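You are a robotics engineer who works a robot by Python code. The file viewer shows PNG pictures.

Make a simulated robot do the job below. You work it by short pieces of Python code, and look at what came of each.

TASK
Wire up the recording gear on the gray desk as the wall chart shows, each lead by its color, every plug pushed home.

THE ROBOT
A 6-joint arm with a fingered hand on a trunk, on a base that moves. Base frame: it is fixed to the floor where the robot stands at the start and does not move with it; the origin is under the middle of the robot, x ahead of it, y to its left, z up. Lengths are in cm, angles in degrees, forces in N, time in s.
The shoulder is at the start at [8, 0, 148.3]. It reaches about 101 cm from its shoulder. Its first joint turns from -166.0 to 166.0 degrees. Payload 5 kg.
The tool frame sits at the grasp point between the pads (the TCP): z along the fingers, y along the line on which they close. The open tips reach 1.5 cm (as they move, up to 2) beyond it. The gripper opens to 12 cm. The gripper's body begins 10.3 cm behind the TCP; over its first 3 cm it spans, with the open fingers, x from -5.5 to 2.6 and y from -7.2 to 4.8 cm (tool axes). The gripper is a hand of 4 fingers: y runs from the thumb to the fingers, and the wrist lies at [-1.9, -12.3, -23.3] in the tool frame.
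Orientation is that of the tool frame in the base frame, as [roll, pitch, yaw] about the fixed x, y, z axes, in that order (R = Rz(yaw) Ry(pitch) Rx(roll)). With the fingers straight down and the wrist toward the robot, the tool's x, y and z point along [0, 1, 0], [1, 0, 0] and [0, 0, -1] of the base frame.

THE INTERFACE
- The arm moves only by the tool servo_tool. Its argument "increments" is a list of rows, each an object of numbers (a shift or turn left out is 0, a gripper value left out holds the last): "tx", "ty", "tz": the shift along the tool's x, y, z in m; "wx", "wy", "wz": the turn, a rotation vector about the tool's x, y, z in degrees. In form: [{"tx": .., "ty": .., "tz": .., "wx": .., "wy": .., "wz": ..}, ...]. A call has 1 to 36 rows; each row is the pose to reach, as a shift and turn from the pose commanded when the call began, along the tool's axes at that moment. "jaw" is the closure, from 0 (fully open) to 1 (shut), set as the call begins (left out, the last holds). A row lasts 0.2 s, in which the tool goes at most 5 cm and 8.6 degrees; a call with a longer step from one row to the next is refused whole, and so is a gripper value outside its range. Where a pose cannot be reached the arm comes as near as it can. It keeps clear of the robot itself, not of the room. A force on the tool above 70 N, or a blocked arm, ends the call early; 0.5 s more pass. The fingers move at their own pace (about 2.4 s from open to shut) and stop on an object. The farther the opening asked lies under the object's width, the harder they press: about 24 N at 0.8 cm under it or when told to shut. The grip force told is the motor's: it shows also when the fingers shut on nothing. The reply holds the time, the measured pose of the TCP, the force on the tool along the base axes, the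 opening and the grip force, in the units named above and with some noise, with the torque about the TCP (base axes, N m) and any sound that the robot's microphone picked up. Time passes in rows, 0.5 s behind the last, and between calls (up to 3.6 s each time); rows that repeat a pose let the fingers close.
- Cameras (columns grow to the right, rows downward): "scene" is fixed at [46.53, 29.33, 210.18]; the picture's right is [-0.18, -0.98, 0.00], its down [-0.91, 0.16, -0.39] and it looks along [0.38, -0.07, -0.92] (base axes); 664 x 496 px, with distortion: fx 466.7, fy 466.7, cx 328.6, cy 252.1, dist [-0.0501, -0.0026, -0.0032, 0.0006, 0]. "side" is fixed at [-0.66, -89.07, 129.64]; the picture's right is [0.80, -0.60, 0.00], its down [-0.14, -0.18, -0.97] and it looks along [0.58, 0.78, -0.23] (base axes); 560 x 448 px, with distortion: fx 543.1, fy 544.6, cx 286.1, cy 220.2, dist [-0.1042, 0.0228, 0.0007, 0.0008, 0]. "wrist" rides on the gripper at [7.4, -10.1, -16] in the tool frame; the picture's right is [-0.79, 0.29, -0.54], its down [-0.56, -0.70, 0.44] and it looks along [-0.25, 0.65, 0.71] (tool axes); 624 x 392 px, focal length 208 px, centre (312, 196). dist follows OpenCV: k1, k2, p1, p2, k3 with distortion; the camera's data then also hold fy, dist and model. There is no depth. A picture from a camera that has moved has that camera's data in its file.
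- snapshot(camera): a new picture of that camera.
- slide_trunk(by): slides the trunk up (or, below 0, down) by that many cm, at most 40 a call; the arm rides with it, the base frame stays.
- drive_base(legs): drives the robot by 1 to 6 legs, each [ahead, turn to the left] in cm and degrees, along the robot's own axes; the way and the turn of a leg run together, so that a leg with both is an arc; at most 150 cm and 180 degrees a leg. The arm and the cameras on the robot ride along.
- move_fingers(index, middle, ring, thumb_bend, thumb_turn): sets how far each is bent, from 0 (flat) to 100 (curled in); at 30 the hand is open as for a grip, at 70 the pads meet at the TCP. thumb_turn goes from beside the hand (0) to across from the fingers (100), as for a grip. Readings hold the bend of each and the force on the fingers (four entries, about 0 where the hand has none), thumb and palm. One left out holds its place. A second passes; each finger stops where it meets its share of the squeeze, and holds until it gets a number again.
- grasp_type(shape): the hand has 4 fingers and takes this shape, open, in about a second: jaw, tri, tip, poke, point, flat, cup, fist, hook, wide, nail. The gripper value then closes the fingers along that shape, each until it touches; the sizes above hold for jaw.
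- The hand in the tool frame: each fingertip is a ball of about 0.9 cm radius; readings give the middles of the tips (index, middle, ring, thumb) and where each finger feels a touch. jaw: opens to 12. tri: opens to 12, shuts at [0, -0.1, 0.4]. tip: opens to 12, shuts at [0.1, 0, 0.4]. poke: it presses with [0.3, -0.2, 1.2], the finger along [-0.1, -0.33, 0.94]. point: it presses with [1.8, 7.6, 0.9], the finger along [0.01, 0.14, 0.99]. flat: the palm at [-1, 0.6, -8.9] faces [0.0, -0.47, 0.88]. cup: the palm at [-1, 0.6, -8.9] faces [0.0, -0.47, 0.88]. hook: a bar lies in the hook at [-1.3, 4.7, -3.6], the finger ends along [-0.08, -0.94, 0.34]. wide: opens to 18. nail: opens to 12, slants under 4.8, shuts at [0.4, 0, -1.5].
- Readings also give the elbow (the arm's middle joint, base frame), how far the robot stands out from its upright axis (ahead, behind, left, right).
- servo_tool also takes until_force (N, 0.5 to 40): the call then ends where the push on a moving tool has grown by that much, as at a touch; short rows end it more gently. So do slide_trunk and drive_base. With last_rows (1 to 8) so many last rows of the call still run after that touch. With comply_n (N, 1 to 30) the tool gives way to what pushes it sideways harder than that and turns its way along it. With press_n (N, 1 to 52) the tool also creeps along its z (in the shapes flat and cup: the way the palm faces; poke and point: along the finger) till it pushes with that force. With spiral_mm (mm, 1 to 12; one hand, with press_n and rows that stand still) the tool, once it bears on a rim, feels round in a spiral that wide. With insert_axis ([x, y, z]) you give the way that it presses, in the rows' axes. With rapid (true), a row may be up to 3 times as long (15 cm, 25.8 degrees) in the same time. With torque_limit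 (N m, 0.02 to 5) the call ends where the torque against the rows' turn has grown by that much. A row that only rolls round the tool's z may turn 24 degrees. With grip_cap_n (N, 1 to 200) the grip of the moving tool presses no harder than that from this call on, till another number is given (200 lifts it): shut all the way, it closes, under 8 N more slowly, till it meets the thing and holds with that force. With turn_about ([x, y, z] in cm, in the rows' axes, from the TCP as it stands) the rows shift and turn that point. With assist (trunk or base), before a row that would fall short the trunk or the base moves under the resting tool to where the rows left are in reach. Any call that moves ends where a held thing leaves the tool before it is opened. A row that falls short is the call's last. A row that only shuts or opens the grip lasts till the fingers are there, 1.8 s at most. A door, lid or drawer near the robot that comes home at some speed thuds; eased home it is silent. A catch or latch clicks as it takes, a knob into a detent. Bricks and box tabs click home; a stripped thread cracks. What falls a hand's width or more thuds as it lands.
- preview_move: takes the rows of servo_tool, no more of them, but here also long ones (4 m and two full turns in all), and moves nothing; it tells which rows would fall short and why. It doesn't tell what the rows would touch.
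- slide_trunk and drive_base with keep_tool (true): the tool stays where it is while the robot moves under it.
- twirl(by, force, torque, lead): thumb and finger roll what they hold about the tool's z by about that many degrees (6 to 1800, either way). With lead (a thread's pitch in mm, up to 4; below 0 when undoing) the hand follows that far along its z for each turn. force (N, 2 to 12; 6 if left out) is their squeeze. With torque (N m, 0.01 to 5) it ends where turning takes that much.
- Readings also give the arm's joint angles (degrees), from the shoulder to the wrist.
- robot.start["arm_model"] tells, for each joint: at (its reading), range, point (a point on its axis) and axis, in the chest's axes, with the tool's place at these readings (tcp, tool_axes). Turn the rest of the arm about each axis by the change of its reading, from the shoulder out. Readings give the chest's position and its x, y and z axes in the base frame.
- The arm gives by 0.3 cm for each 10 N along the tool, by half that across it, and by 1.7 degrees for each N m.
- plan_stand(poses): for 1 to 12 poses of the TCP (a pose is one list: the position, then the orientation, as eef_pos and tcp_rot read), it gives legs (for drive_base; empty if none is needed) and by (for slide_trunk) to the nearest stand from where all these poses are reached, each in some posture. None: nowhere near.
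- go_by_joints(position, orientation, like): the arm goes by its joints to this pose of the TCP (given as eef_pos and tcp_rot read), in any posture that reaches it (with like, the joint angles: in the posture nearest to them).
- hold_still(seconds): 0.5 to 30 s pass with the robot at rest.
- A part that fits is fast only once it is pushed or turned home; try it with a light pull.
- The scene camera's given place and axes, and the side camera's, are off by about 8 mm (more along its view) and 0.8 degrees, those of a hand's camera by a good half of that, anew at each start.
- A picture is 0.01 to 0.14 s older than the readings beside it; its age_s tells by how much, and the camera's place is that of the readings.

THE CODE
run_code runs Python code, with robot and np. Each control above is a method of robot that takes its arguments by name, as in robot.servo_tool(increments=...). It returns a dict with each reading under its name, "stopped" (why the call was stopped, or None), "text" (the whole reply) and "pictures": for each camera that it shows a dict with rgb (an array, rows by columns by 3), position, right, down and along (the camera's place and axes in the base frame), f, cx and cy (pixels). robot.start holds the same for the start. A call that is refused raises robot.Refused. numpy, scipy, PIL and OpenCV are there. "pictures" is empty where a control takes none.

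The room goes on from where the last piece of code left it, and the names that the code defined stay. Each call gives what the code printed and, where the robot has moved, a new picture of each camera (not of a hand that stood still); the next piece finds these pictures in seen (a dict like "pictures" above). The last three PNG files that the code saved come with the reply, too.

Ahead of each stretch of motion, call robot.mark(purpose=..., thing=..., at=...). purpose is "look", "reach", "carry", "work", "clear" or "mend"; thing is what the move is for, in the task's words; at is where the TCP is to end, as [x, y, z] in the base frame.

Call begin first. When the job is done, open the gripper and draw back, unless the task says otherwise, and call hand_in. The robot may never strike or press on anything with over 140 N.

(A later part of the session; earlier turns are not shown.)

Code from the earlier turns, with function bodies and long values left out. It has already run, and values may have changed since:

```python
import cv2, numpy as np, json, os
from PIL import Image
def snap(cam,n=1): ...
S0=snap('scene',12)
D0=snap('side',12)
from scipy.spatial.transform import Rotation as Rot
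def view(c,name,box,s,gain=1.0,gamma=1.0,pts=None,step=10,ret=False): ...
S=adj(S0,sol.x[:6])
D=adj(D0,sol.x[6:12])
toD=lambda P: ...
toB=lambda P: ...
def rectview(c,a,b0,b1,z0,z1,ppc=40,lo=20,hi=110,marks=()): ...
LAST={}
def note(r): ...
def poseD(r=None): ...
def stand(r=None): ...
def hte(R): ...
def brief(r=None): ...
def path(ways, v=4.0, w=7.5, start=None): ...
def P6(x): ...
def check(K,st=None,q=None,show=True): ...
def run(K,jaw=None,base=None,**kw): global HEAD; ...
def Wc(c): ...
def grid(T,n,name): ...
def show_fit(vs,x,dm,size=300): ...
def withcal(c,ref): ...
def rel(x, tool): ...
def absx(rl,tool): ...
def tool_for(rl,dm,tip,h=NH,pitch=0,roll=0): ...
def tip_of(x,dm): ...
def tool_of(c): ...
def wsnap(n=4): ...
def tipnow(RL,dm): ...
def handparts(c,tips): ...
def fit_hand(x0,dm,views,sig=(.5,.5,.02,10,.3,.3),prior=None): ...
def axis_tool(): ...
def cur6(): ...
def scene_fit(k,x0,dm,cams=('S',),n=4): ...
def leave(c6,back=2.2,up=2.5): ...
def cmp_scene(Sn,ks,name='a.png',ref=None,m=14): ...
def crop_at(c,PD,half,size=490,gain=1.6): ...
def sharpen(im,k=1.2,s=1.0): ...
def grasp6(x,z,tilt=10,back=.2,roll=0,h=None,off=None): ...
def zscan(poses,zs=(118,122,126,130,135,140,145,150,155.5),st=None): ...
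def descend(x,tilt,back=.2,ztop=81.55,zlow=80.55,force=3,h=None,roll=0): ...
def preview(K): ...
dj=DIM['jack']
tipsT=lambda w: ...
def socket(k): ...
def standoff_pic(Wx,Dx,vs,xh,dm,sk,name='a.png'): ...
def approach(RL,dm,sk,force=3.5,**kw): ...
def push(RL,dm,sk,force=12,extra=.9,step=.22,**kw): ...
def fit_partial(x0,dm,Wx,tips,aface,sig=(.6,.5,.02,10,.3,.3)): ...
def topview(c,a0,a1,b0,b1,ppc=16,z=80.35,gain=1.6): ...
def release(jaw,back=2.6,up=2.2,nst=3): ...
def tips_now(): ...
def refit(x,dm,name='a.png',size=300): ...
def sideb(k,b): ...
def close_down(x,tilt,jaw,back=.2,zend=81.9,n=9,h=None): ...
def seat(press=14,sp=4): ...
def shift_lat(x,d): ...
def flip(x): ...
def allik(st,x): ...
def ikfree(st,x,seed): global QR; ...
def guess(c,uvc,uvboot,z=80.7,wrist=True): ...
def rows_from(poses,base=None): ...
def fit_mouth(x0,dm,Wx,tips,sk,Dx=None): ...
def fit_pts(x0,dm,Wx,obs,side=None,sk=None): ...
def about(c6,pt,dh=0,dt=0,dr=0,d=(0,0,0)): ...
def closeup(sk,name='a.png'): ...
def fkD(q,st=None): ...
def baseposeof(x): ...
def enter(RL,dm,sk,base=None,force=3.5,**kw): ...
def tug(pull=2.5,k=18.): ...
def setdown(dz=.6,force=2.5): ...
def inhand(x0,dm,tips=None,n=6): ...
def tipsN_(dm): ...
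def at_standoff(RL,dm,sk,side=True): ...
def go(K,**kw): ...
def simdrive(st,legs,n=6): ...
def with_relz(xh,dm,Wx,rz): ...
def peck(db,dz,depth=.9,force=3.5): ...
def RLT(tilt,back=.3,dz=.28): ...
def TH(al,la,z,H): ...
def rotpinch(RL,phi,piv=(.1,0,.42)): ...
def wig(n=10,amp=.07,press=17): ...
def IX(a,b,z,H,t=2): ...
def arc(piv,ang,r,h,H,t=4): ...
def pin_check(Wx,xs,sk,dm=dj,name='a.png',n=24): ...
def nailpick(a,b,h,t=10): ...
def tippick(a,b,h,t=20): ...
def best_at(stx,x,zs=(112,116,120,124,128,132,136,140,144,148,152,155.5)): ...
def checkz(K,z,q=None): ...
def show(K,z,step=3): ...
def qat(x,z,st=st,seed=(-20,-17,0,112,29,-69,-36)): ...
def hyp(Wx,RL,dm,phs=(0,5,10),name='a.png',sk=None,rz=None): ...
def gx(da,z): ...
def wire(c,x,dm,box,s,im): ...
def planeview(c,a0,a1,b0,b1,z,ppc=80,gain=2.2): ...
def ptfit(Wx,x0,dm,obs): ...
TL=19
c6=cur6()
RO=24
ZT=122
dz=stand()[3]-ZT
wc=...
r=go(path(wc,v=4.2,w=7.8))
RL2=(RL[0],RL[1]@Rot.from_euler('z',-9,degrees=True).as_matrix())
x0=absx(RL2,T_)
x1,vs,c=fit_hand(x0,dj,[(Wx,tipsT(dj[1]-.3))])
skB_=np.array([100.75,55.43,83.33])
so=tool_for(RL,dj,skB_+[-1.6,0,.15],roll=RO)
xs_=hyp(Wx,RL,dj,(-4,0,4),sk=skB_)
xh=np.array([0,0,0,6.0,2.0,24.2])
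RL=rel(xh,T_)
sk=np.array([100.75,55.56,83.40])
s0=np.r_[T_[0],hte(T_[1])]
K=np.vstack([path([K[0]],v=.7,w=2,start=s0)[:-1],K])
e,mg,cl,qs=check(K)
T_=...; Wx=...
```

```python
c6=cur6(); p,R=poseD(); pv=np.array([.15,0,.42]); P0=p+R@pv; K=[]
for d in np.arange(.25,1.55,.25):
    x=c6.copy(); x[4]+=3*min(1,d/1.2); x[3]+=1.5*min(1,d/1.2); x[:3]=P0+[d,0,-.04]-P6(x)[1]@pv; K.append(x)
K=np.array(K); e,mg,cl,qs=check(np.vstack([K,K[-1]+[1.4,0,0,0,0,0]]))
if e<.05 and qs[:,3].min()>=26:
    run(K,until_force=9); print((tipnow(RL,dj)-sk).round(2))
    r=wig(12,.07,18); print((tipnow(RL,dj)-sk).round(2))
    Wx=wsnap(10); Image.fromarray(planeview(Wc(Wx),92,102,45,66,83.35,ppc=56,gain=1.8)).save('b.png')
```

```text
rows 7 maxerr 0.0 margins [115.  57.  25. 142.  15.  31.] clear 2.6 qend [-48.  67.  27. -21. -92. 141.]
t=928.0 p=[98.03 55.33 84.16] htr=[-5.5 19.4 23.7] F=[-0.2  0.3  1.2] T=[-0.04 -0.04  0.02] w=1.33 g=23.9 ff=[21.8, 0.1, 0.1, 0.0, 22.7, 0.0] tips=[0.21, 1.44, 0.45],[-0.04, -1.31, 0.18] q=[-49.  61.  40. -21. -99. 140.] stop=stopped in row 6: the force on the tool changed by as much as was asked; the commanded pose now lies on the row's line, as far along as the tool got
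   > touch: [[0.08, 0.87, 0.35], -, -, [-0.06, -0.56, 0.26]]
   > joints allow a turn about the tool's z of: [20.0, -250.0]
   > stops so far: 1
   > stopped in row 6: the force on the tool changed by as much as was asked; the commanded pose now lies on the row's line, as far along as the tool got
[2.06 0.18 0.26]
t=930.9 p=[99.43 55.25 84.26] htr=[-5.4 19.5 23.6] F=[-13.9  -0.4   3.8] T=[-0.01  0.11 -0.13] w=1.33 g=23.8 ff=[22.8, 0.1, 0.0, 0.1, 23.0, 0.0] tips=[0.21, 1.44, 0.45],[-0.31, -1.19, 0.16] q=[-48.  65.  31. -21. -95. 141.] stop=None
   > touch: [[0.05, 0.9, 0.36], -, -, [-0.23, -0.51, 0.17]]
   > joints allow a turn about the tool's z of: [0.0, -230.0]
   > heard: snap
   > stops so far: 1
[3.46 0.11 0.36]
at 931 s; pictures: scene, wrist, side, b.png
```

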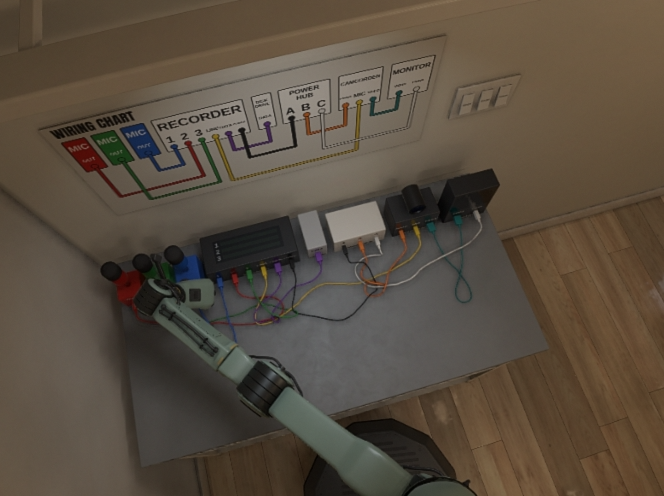

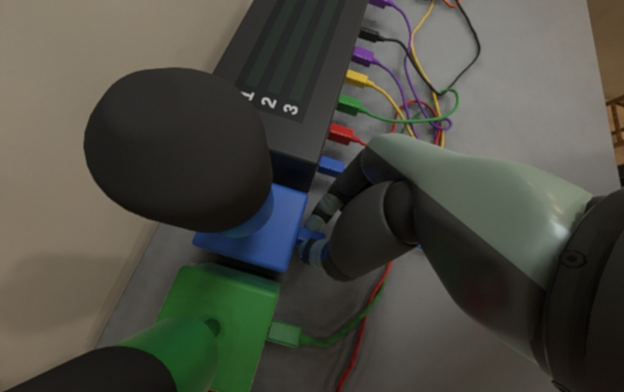

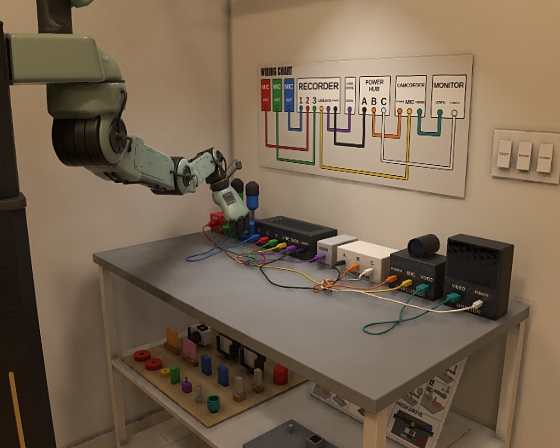

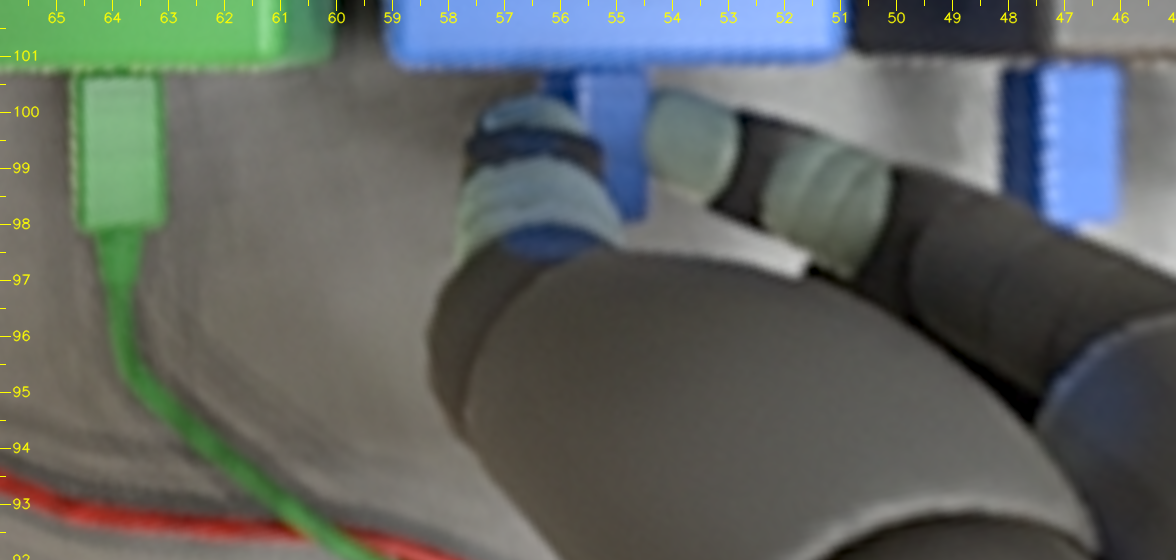

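```python
robot.mark(purpose='work',thing='blue plug in the blue microphone: light pull',at=toB(cur6()[:3]-[1,0,0]).round(1).tolist())
c6=cur6(); run(np.array([c6+[-1.02*f,0,0,0,0,0] for f in (.4,.8,1,1)])); print((tipnow(RL,dj)-sk).round(2))
Wt=wsnap(10); Image.fromarray(planeview(Wc(Wt),94,102,22,68,83.35,ppc=28,gain=1.8)).save('b.png')
if toD(LAST['ft_force'])[0]>.5:
    c6=cur6()
    w1=[c6+[-1.3,.1,1.4,0,0,0],[95.5,54.8,87.3,4,20,22],[93,53.5,88.5,14,20,19]]
    robot.mark(purpose='clear',thing='blue plug in the blue microphone',at=toB(np.array([80,40,115.])).round(1).tolist())
    K=path(w1,v=3,w=6); e,mg,cl,q1=check(K); print(q1[:,5].min())
    run(np.array([c6+[.08,0,0,0,0,0]]*3),jaw=.80)
    go(path(w1,v=3,w=6))
    Wu=wsnap(10); Image.fromarray(planeview(Wc(Wu),94,102,22,76,83.35,ppc=24,gain=1.8)).save('a.png')
```

```text
t=931.7 p=[99.1  55.21 84.26] htr=[-5.2 20.  23.9] F=[5.7 2.  0.9] T=[-0.   -0.04  0.01] w=1.28 g=24.0 ff=[21.0, 0.1, 0.1, 0.1, 22.4, 0.0] tips=[0.21, 1.44, 0.45],[-0.13, -1.31, 0.18] q=[-48.  63.  36. -22. -97. 140.] stop=None
   > touch: [[0.18, 0.93, 0.45], -, -, [-0.03, -0.57, 0.32]]
   > joints allow a turn about the tool's z of: [10.0, -240.0]
   > stops so far: 1
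[3.14 0.07 0.4 ]
rows 6 maxerr 0.0 margins [114.  63.  40. 138.   3.  33.] clear 4.3 qend [ -50.   49.   72.  -26. -112.  114.]
-111.90706862310444
t=934.5 p=[98.98 55.18 84.12] htr=[-5.1 19.8 23.7] F=[ 0.2 -0.5  0.1] T=[-0.03  0.02  0.03] w=2.39 g=0.1 ff=[0.1, 0.1, 0.0, 0.0, 0.0, 0.1] tips=[0.06, 2.09, 0.53],[0.0, -2.17, 0.43] q=[-48.  63.  36. -22. -97. 140.] stop=None
   > mean force: [0.06, 0.11, 0.12]
   > joints allow a turn about the tool's z of: [10.0, -240.0]
   > stops so far: 1
rows 6 maxerr 0.0 margins [114.  63.  39. 138.   3.  32.] clear 4.2 qend [ -50.   49.   71.  -26. -112.  114.]
t=936.2 p=[93.06 53.49 88.6 ] htr=[14.1 20.2 18.9] F=[ 0.9 -0.5  0.1] T=[ 0.02 -0.02  0.02] w=2.39 g=0.1 ff=[0.0, 0.0, 0.0, 0.0, 0.0, 0.0] tips=[0.06, 2.09, 0.53],[0.0, -2.17, 0.43] q=[ -50.   49.   72.  -26. -112.  114.] stop=None
   > joints allow a turn about the tool's z of: [10.0, -280.0]
   > stops so far: 1
at 936 s; pictures: scene, wrist, side, b.png, a.png
```

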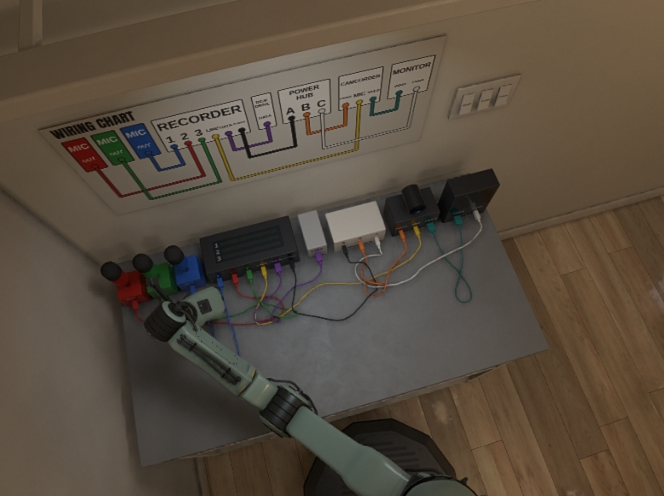

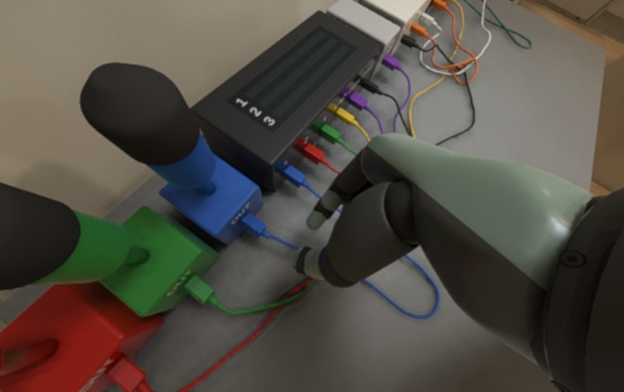

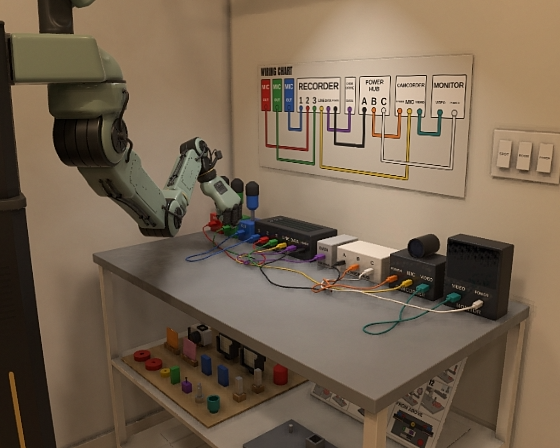

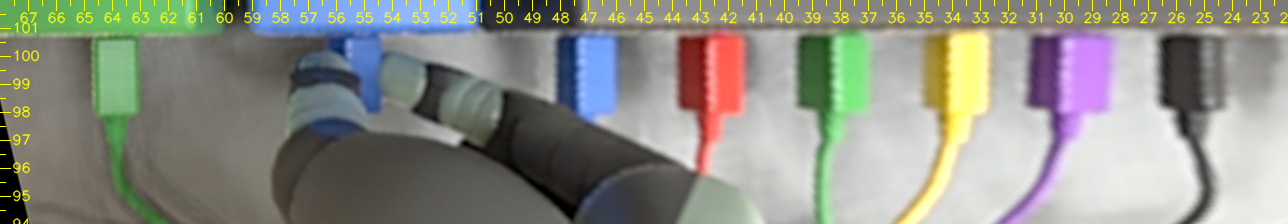

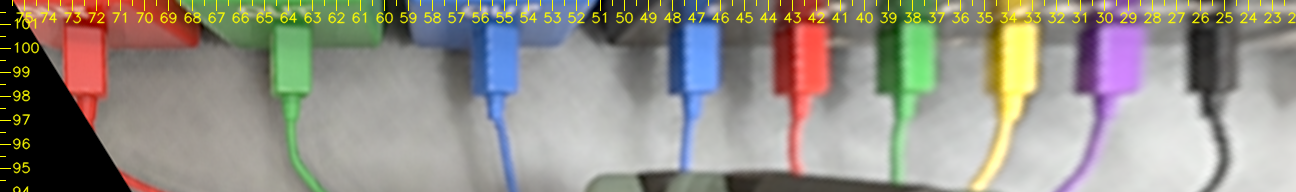

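```python
robot.mark(purpose='clear',thing='recording gear',at=toB(np.array([68,38,112.])).round(1).tolist())
brief(note(robot.slide_trunk(by=25)))
c6=cur6()
go(path([[82,47,113.5,42,18,10],[68,38,112,75,14,0]],v=3.6,w=6.5),jaw=0.0)
Sx=withcal(snap('scene',32),S); Dx=withcal(snap('side',32),D)
Image.fromarray(np.vstack([topview(Sx,88,106,20,78,ppc=24,z=83.4,gain=1.7),topview(Sx,88,106,-38,20,ppc=24,z=83.4,gain=1.7)])).save('a.png')
view(Dx,'b.png',(175,170,530,345),4,1.9,.75,step=0)
Ss=dict(Sx); Ss['rgb']=sharpen(Sx['rgb'].astype(np.float32),.5); view(Ss,'c.png',(30,25,530,400),3,1.6,.8,step=0)
```

```text
t=939.8 p=[ 93.11  53.57 113.45] htr=[13.9 20.  19.1] F=[-0.1  0.2  0.7] T=[0.04 0.01 0.02] w=2.39 g=0.1 ff=[0.0, 0.0, 0.0, 0.0, 0.0, 0.1] tips=[0.06, 2.09, 0.53],[0.0, -2.17, 0.43] q=[ -50.   49.   71.  -26. -112.  114.] stop=None
   > stops so far: 1
rows 12 maxerr 2.02 margins [111.  72.   4. 132.   0.  62.] clear 23.0 qend [ -53.    6.  143.  -26. -114.   44.]
NOT RUN: 76 would fall short: row 3, 4, 5, 6, 7, 8, 9, 10 (row 3: joint 5 at its end (1 is at the shoulder); short by 1.0 cm and 2.0 degrees; another posture of the arm reaches the last pose; with assist the robot looks for a place from which the rows are in reach)
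fingertips at the last pose, as now bent (base frame): [[66.1, 44.2, 111.7],
at 940 s; pictures: scene, wrist, side, a.png, b.png, c.png
```

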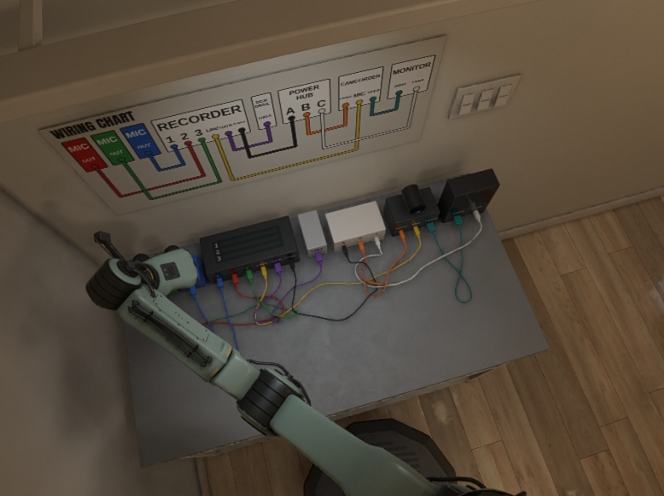

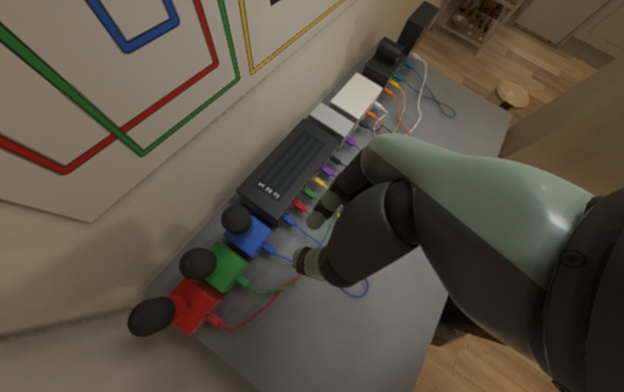

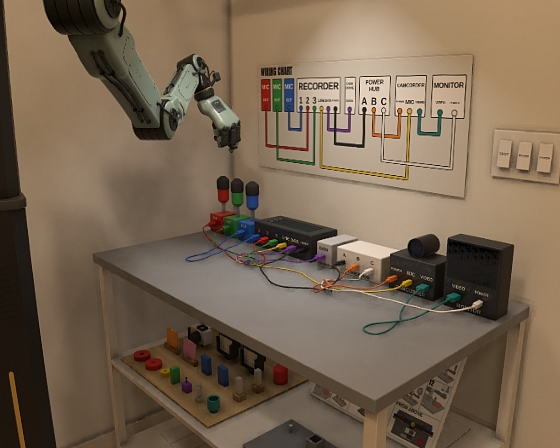

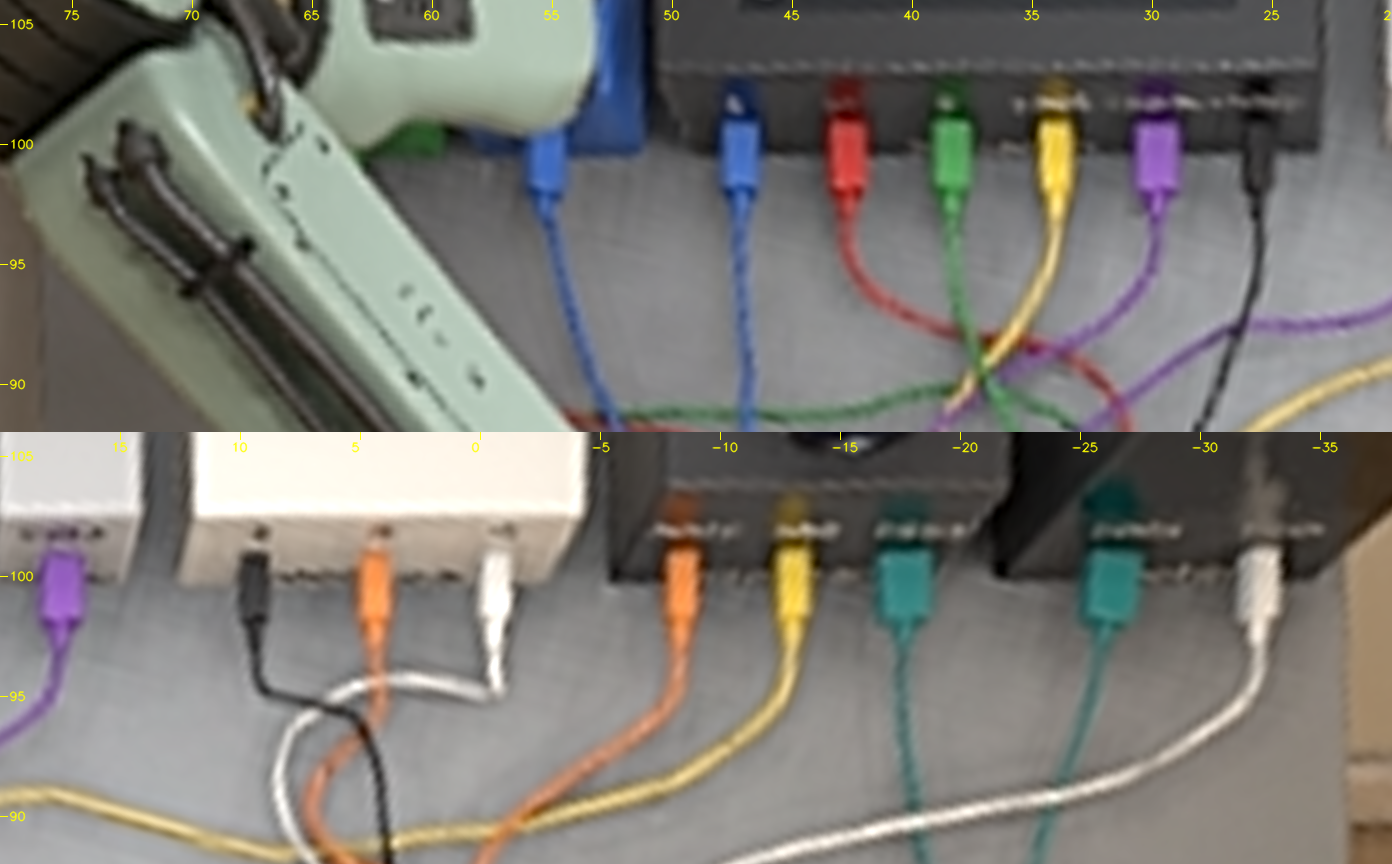

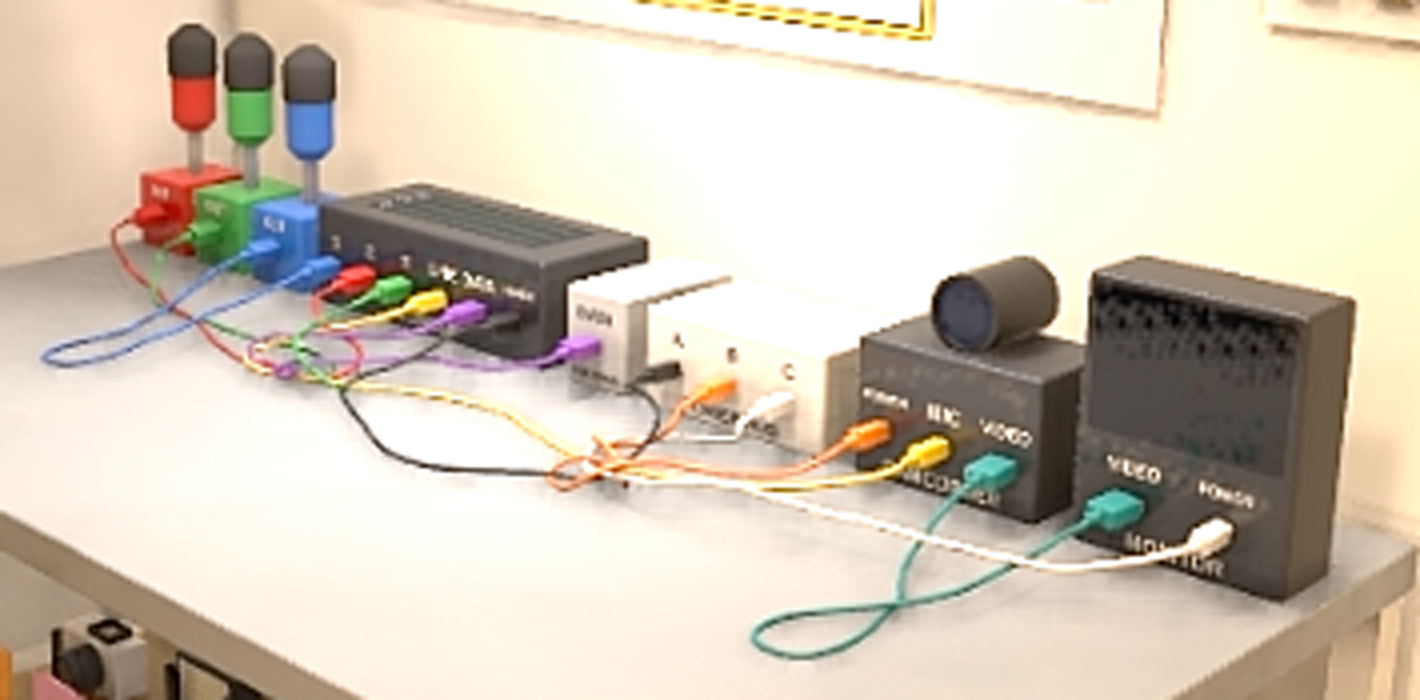

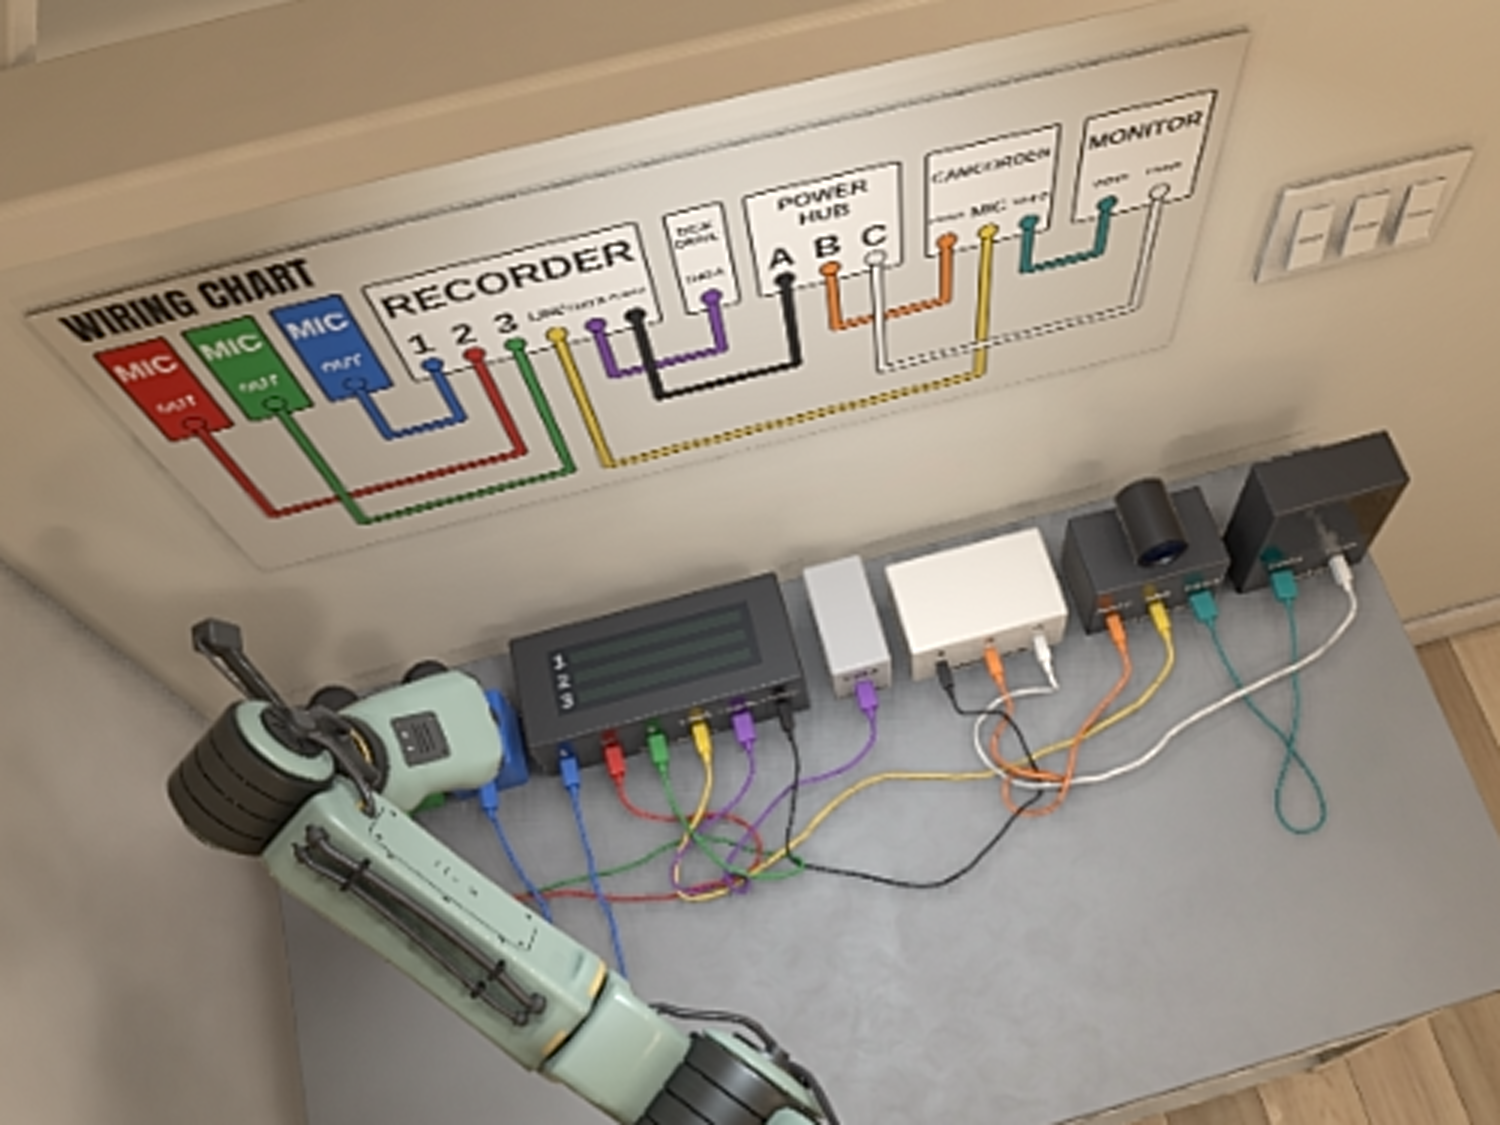

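```python
robot.mark(purpose='clear',thing='recording gear',at=toB(np.array([72,42,104.])).round(1).tolist())
go(path([[85,49.5,109,52,21,11],[72,42,104,96,20,0]],v=3.6,w=7),jaw=0.0)
Sx=withcal(snap('scene',40),S)
PL=[('red micR',72.4,100.70,1.27),('green micG',63.9,100.73,1.27),('blue micB',55.45,100.75,1.27),('blue 1',47.2,100.78,1.27),('red 2',42.8,100.79,1.27),('green 3',38.35,100.8,1.27),('yellow LINE',33.95,100.82,.95),('purple DATA',29.8,100.83,.95),('black recP',25.6,100.85,.95),('purple disk',17.35,100.86,.95),('black A',9.4,100.9,.95),('orange B',4.4,100.91,.95),('white C',-.6,100.92,.95),('orange camP',-8.5,100.99,.95),('yellow camM',-13.1,101.,.95),('teal camV',-17.8,101.,.95),('teal monV',-26.5,101.02,.95),('white monP',-32.55,101.03,.95)]
T=[]
for n,b,a,h in PL:
    im=planeview(Sx,a-5,a+1,b-1.9,b+1.9,83.35,ppc=40,gain=1.7)
    for d,col in ((0,(0,255,255)),(-2.85,(255,0,255))):
        y=int((1-d)*40); cv2.line(im,(0,y),(28,y),col,1); cv2.line(im,(124,y),(152,y),col,1)
    im=im[:240,:152]; cv2.putText(im,n,(14,234),0,.45,(0,0,0),1,cv2.LINE_AA); T.append(im)
Image.fromarray(np.vstack([np.hstack(T[:9]),np.hstack(T[9:])])).save('a.png')
# has any of the gear or anything else moved since the start?
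a0=cv2.GaussianBlur(S0['rgb'].astype(np.float32),(0,0),.7); a1=cv2.GaussianBlur(Sx['rgb'].astype(np.float32),(0,0),.7); a1*=np.median(a0[20:150,60:520])/np.median(a1[20:150,60:520])
Dx=snap('side',24); d0=cv2.GaussianBlur(D0['rgb'].astype(np.float32),(0,0),.7); d1=cv2.GaussianBlur(Dx['rgb'].astype(np.float32),(0,0),.7); d1*=np.median(d0[20:200,300:540])/np.median(d1[20:200,300:540])
A_=np.clip(np.abs(a0-a1)*4,0,255).astype(np.uint8)[:448]; B_=np.clip(np.abs(d0-d1)*4,0,255).astype(np.uint8)
Image.fromarray(np.hstack([A_,B_])).save('b.png')
```

```text
rows 14 maxerr 0.0 margins [114.  66.  17. 137.   3.  62.] clear 22.7 qend [-41.   0. 130.  -0. -88.  31.]
t=943.1 p=[ 72.    42.06 104.07] htr=[95.8 19.8 -0. ] F=[-0.3  0.5  0.3] T=[-0.   -0.01  0.  ] w=10.84 g=0.1 ff=[0.0, 0.0, 0.1, 0.0, 0.0, 0.0] tips=[0.13, 6.77, 0.32],[-0.05, -6.9, 0.15] q=[-41.   0. 130.  -0. -89.  32.] stop=None
   > joints allow a turn about the tool's z of: [40.0, -110.0]
   > stops so far: 1
at 977 s; pictures: scene, wrist, side, a.png, b.png
```

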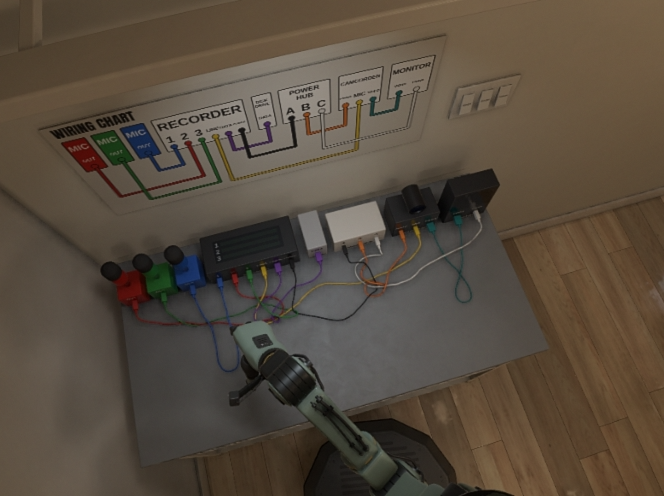

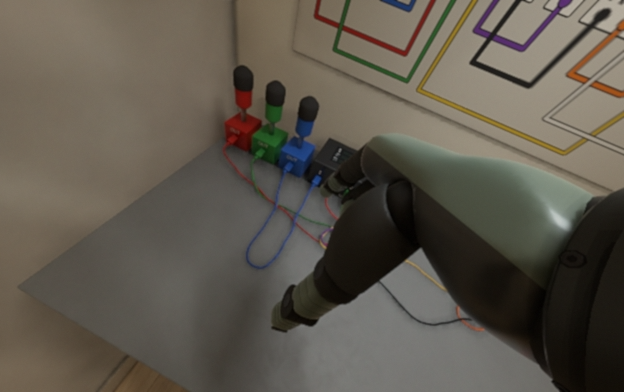

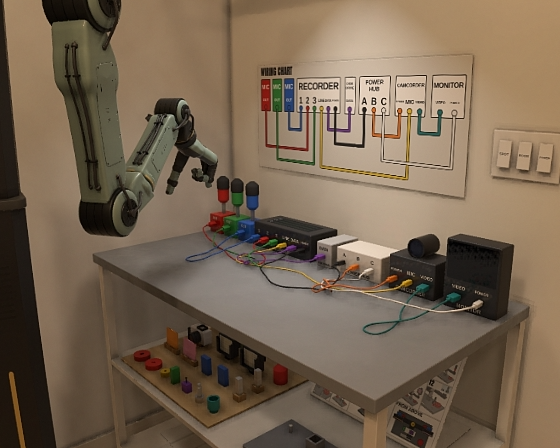

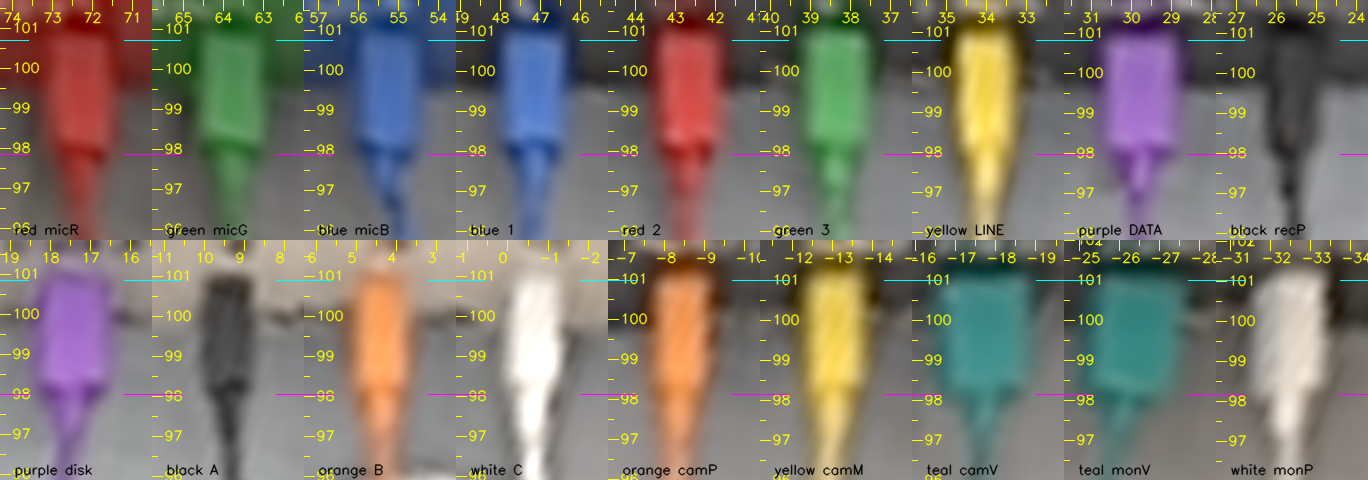

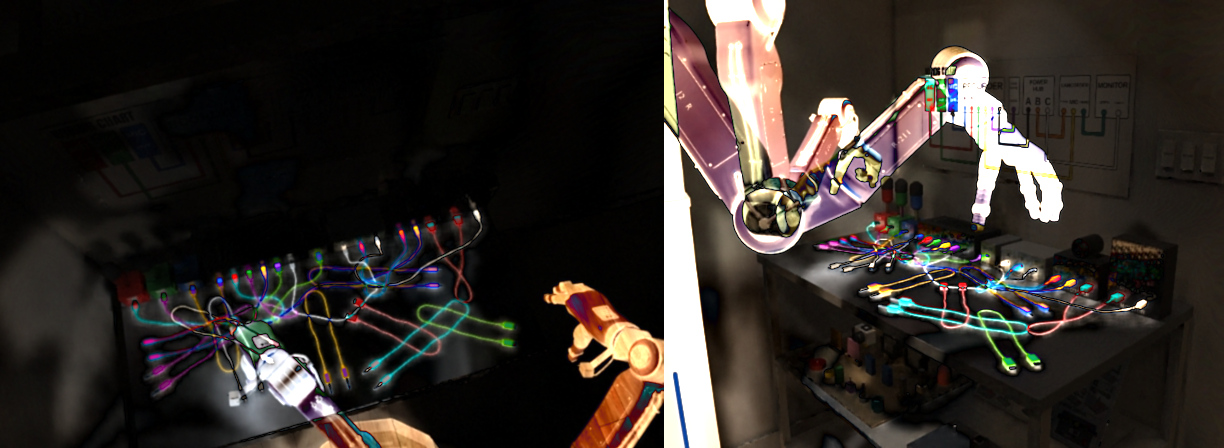

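Request:
hand_in()

```text
Handed in.
```

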